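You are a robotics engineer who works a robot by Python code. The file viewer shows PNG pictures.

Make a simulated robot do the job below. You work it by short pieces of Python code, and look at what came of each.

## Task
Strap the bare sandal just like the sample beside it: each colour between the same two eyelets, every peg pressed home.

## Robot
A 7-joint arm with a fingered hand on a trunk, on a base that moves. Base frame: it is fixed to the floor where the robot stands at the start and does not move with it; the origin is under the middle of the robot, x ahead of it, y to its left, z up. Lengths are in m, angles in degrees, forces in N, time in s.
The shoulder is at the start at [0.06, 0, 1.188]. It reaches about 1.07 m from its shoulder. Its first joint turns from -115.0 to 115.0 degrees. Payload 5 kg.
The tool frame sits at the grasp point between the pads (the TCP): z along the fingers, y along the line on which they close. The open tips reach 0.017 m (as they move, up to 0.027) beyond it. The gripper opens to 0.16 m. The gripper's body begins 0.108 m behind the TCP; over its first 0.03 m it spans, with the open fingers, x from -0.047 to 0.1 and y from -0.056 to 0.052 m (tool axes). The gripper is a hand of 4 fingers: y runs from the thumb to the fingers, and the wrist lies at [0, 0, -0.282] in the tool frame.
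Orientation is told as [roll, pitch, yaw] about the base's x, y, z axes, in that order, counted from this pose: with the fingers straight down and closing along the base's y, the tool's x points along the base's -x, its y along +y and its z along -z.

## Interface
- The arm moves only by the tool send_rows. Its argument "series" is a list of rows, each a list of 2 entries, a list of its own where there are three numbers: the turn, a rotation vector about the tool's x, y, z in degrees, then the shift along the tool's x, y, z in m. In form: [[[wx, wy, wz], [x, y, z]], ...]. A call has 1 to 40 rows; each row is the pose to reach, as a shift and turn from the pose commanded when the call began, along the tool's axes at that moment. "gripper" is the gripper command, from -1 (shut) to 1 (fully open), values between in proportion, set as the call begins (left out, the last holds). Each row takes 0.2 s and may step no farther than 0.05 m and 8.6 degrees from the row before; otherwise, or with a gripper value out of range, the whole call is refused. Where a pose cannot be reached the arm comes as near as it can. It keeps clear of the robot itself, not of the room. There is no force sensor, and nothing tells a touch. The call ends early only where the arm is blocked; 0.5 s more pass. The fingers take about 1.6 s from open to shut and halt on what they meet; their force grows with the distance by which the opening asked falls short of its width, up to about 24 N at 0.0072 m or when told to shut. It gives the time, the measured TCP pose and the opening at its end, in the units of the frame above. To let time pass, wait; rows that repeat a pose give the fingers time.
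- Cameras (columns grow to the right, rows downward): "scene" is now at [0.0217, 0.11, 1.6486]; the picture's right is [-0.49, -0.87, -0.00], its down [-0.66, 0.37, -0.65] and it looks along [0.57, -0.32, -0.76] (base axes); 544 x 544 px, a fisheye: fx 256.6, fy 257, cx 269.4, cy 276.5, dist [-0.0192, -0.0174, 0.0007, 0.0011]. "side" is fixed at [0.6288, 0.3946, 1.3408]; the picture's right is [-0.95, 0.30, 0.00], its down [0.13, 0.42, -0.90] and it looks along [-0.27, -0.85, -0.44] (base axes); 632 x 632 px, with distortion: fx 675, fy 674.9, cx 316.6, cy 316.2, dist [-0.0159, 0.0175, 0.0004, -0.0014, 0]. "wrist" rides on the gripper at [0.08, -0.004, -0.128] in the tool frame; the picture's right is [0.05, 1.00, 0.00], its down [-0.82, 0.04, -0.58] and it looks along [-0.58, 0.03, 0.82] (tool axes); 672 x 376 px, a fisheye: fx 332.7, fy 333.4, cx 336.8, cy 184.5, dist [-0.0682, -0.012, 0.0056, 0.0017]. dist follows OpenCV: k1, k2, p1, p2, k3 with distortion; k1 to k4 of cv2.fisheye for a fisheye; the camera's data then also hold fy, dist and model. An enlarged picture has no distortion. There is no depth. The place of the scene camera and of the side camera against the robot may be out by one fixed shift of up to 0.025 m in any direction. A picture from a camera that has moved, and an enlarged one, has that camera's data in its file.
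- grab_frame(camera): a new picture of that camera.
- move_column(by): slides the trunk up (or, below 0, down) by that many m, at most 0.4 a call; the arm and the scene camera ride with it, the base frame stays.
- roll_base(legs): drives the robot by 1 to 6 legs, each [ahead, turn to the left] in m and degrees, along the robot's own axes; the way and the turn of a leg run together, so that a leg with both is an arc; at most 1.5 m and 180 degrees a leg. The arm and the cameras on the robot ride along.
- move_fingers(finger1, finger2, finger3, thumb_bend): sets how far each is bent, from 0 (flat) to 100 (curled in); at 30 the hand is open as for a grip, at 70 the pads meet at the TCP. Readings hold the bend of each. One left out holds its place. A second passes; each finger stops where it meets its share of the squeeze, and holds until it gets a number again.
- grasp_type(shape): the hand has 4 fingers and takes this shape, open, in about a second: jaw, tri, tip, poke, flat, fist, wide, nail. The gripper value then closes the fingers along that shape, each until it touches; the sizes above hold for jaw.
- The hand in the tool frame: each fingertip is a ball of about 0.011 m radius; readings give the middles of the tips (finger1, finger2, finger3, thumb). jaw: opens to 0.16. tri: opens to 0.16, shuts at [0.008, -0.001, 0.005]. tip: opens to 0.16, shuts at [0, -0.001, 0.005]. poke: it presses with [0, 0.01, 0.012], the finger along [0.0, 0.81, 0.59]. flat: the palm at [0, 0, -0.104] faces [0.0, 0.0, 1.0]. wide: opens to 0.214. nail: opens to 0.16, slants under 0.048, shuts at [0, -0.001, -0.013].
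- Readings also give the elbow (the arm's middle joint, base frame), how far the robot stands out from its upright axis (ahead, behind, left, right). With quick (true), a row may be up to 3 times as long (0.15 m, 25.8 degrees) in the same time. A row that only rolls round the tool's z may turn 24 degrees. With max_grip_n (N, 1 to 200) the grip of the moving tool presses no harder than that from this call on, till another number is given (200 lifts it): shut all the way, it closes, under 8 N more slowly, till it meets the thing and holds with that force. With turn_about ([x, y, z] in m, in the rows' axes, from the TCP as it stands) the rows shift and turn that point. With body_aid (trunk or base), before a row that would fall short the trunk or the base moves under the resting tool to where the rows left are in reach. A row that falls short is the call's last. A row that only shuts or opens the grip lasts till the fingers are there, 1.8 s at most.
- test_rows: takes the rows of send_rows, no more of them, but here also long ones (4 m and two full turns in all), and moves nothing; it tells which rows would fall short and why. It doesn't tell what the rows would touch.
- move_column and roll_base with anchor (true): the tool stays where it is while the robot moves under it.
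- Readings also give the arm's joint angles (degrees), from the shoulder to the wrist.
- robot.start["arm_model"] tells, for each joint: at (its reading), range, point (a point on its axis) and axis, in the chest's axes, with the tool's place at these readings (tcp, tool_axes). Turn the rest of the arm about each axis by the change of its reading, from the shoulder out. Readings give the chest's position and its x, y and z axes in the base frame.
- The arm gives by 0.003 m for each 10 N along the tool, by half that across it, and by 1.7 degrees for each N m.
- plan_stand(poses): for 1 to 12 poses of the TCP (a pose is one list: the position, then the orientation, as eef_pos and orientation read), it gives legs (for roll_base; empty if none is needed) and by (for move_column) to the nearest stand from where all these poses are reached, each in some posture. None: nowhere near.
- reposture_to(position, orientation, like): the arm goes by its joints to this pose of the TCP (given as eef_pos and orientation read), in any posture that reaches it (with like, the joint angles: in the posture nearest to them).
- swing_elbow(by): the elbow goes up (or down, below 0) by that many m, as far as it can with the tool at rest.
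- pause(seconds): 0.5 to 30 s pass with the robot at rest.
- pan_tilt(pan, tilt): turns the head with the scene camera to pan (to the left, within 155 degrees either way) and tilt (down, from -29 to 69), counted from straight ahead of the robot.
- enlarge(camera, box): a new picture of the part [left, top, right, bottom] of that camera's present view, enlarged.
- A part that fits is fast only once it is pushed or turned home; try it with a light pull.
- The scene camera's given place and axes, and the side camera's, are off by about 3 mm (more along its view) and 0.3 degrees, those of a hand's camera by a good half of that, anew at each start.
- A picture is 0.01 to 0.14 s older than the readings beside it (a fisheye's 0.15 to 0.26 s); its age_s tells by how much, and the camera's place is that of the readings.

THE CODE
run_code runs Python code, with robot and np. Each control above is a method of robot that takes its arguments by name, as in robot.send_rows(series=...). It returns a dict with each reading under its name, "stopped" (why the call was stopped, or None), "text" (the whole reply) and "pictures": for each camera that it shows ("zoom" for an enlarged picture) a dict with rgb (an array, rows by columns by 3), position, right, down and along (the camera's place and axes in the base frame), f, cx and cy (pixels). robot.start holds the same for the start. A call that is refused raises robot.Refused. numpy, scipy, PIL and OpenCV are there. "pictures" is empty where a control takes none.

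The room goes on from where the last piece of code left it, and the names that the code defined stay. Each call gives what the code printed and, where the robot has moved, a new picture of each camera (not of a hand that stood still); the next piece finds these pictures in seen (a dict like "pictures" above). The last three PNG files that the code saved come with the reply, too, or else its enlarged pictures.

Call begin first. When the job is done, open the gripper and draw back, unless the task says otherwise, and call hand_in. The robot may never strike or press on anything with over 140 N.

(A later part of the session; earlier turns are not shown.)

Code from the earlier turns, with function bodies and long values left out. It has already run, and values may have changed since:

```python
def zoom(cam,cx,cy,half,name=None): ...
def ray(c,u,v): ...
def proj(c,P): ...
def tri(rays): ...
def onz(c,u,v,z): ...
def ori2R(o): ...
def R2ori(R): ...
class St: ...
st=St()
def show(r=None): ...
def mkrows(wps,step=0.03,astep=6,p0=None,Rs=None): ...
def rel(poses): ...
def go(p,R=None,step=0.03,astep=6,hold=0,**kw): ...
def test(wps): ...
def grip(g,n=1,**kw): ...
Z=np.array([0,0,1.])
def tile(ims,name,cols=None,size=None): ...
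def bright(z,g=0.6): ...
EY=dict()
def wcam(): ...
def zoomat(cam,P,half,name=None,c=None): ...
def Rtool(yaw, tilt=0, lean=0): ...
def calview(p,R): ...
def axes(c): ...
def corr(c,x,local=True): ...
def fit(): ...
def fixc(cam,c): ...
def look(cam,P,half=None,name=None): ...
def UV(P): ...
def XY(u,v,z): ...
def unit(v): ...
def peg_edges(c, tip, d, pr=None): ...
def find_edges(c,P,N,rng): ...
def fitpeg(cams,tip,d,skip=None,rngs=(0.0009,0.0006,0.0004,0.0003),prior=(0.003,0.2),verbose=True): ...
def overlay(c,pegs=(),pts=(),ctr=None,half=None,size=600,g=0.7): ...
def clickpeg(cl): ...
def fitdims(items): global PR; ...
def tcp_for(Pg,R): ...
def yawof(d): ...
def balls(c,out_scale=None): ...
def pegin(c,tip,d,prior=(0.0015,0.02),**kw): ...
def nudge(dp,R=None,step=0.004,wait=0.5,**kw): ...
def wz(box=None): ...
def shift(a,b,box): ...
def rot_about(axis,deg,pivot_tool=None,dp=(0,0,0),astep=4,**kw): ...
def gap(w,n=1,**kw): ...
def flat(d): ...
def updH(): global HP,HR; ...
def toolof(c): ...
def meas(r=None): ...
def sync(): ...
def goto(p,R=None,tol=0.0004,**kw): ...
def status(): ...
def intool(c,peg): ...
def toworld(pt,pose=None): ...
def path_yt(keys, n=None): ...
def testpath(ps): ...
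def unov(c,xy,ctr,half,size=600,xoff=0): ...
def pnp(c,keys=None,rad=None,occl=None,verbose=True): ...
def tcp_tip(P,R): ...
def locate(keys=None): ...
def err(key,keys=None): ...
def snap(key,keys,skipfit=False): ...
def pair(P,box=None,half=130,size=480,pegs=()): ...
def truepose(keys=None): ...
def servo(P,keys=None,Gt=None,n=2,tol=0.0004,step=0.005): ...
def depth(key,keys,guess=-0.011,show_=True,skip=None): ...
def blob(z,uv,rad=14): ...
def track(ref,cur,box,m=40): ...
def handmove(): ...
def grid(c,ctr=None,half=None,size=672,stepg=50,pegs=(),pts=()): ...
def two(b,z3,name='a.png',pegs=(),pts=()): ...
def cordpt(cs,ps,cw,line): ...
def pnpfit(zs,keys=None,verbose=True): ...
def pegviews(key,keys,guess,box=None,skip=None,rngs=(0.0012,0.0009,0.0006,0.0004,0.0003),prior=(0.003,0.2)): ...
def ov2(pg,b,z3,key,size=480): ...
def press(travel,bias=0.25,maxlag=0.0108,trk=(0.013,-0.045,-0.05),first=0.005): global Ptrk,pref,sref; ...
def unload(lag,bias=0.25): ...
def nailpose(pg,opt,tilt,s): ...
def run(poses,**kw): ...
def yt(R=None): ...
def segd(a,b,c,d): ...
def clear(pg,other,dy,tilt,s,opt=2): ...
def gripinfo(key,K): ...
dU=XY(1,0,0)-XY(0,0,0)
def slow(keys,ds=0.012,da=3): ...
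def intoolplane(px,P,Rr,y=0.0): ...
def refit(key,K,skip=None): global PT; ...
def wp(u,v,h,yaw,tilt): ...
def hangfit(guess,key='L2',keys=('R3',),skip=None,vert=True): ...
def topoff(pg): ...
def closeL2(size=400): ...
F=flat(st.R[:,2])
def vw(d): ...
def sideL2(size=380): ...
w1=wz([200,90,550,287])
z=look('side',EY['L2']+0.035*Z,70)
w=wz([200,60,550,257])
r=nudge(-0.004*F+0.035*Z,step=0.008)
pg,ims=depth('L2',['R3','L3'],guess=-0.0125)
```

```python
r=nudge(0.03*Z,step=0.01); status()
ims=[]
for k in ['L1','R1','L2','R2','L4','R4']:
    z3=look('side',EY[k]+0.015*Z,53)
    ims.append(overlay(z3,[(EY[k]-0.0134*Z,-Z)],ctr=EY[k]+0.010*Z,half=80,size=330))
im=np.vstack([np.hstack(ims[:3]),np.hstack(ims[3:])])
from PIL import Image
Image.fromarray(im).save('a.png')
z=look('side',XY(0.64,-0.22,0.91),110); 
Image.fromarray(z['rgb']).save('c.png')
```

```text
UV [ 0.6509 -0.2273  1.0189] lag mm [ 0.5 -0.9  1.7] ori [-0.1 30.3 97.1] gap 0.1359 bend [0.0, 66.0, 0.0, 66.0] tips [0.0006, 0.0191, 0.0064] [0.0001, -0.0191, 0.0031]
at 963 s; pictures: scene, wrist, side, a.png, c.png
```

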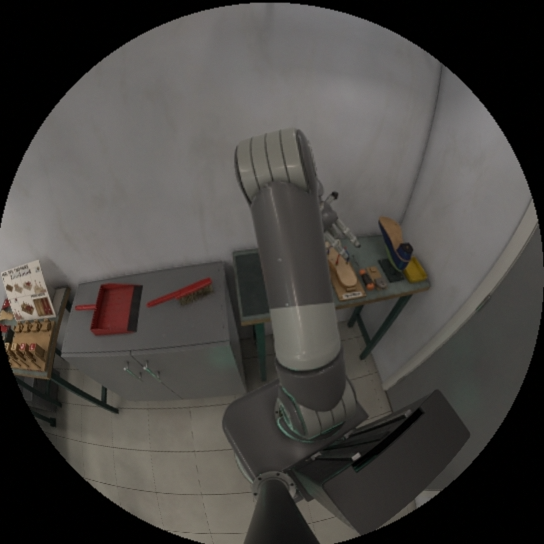

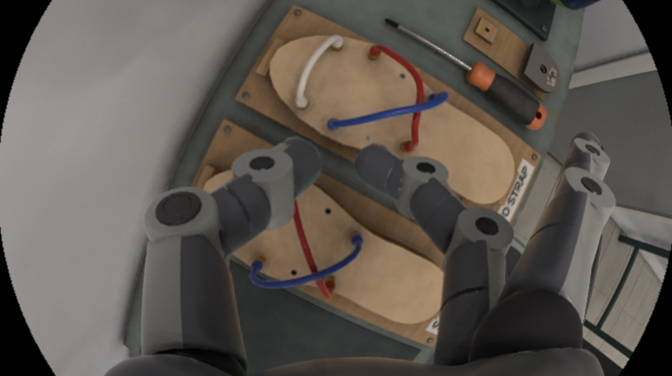

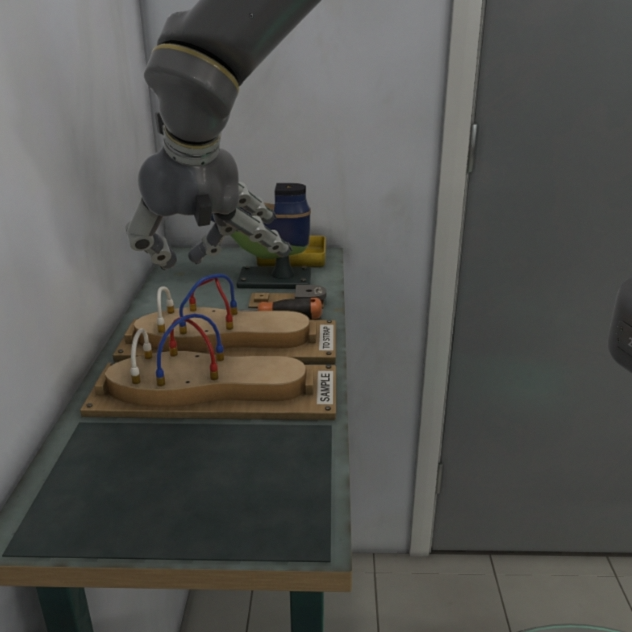

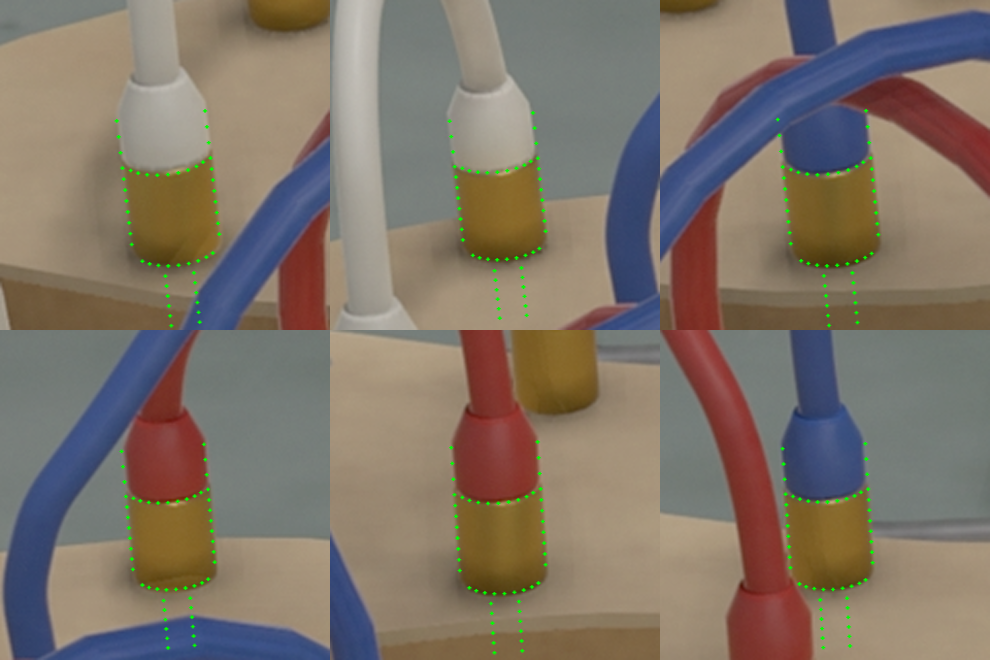

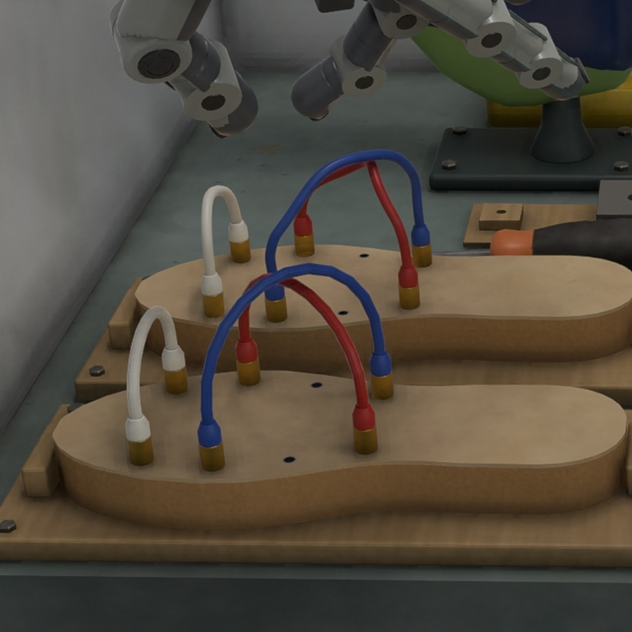

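```python
p0=st.p.copy()
keys=[(p0,97,-30),(XY(0.63,-0.20,1.09),97,-30),(XY(0.58,-0.03,1.10),97,-30)]
ps=slow(keys,ds=0.02)
print(testpath(ps))
```

```text
every row is in reach
fingertips at the last pose, as now bent (base frame): [[0.413, -0.251, 1.127], [0.517, -0.222, 1.093], [0.405, -0.199, 1.098], [0.556, -0.217, 1.095]]
True
at 963 s; pictures: scene, wrist, side
```

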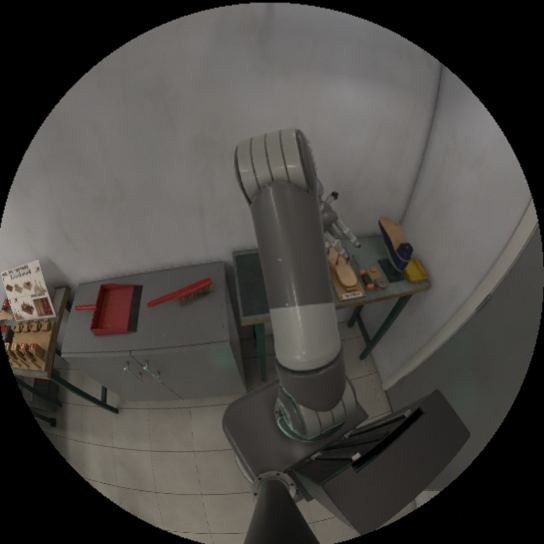

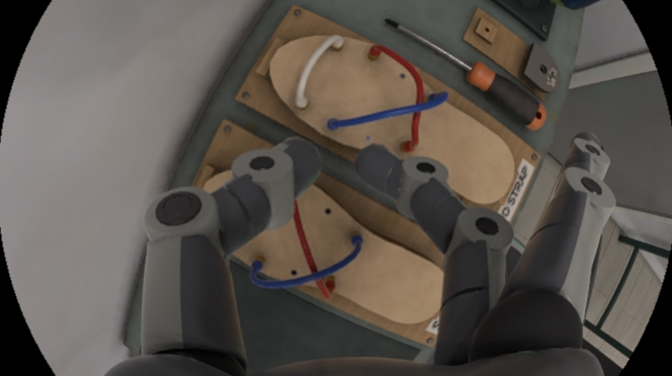

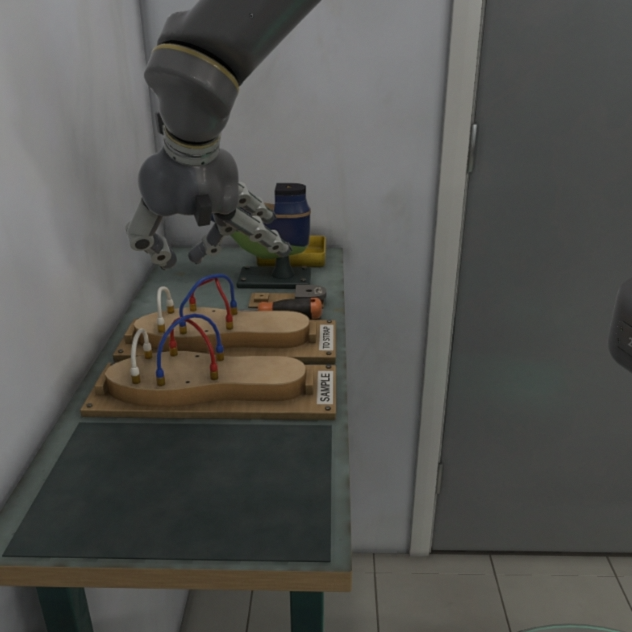

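```python
r=run(ps); print(r['stopped'])
r=grip(1.0); r=robot.pause(seconds=2.0); st.last=r; status()
s0=robot.start['pictures']['side']['rgb']; s1=robot.grab_frame(camera='side')['pictures']['side']['rgb']
a=np.hstack([s0[150:590,0:380],s1[150:590,0:380]])
Image.fromarray(a).resize((1520,880),Image.LANCZOS).save('a.png')
z=look('side',XY(0.64,-0.22,0.91),110); Image.fromarray(z['rgb']).save('c.png')
```

```text
None
UV [ 0.5783 -0.0292  1.0993] lag mm [-0.6 -1.9  2. ] ori [-0.  30.3 97.1] gap 0.1593 bend [1.0, 30.0, 1.0, 29.0] tips [-0.0001, 0.0917, 0.006] [-0.0003, -0.0936, 0.0043]
at 969 s; pictures: scene, wrist, side, a.png, c.png
```

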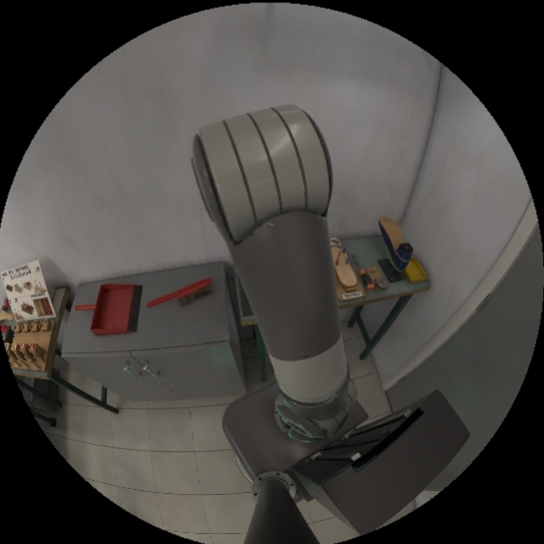

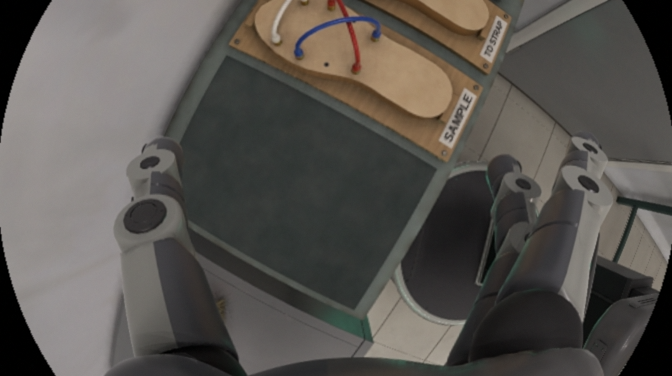

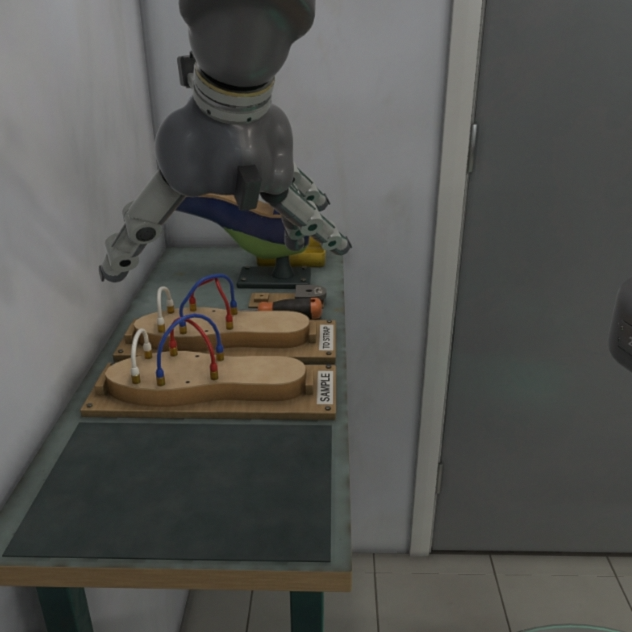

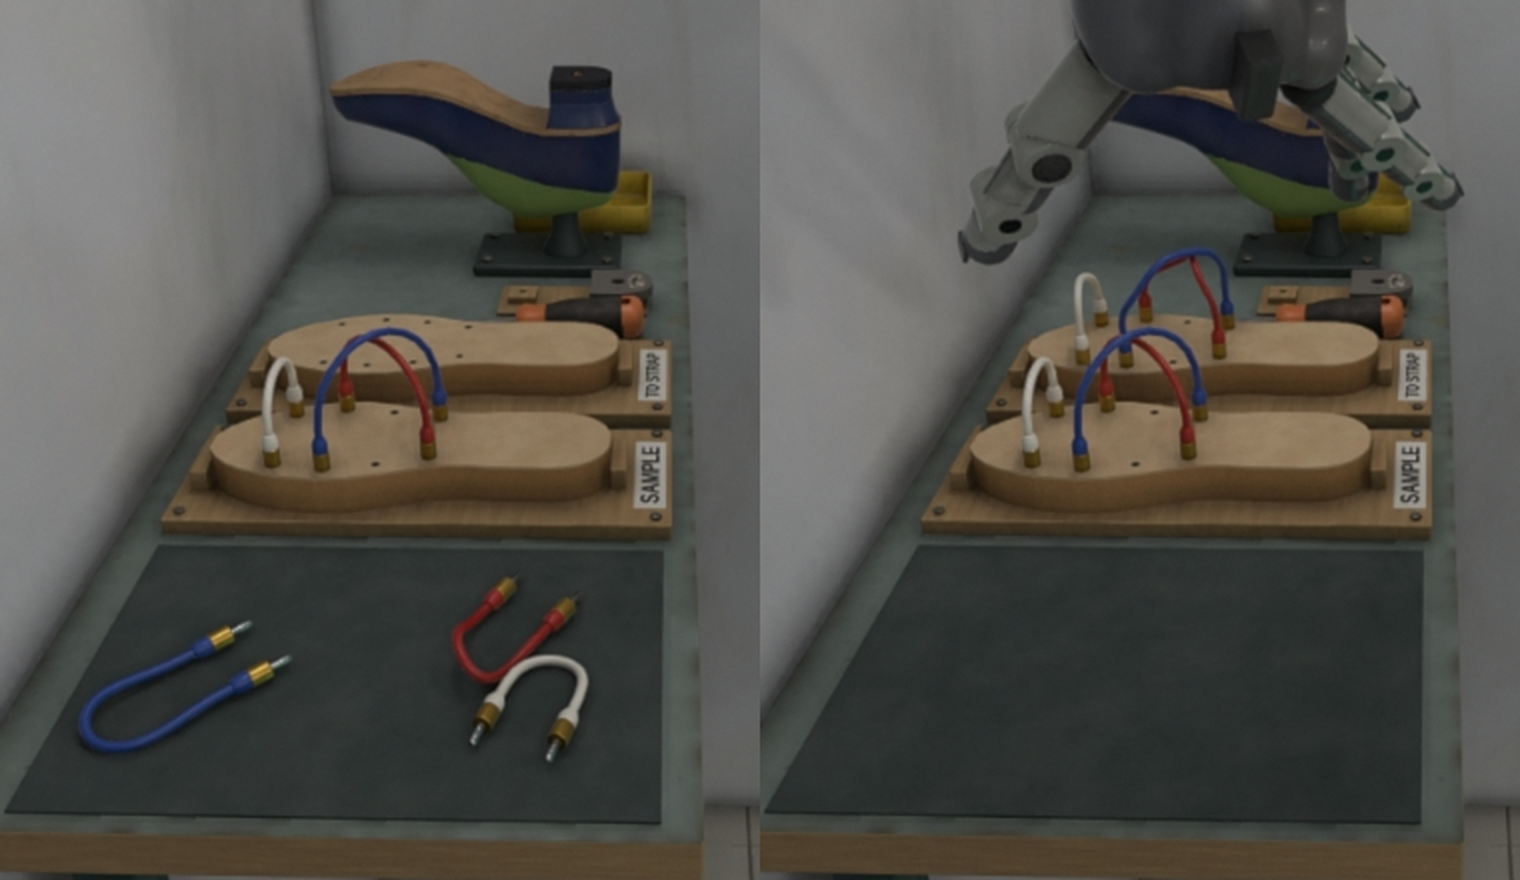

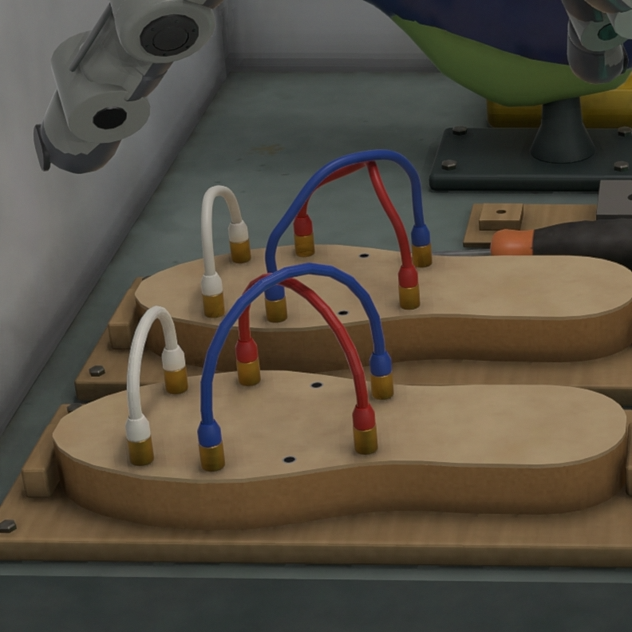

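Request:
hand_in()

```text
Handed in.
```

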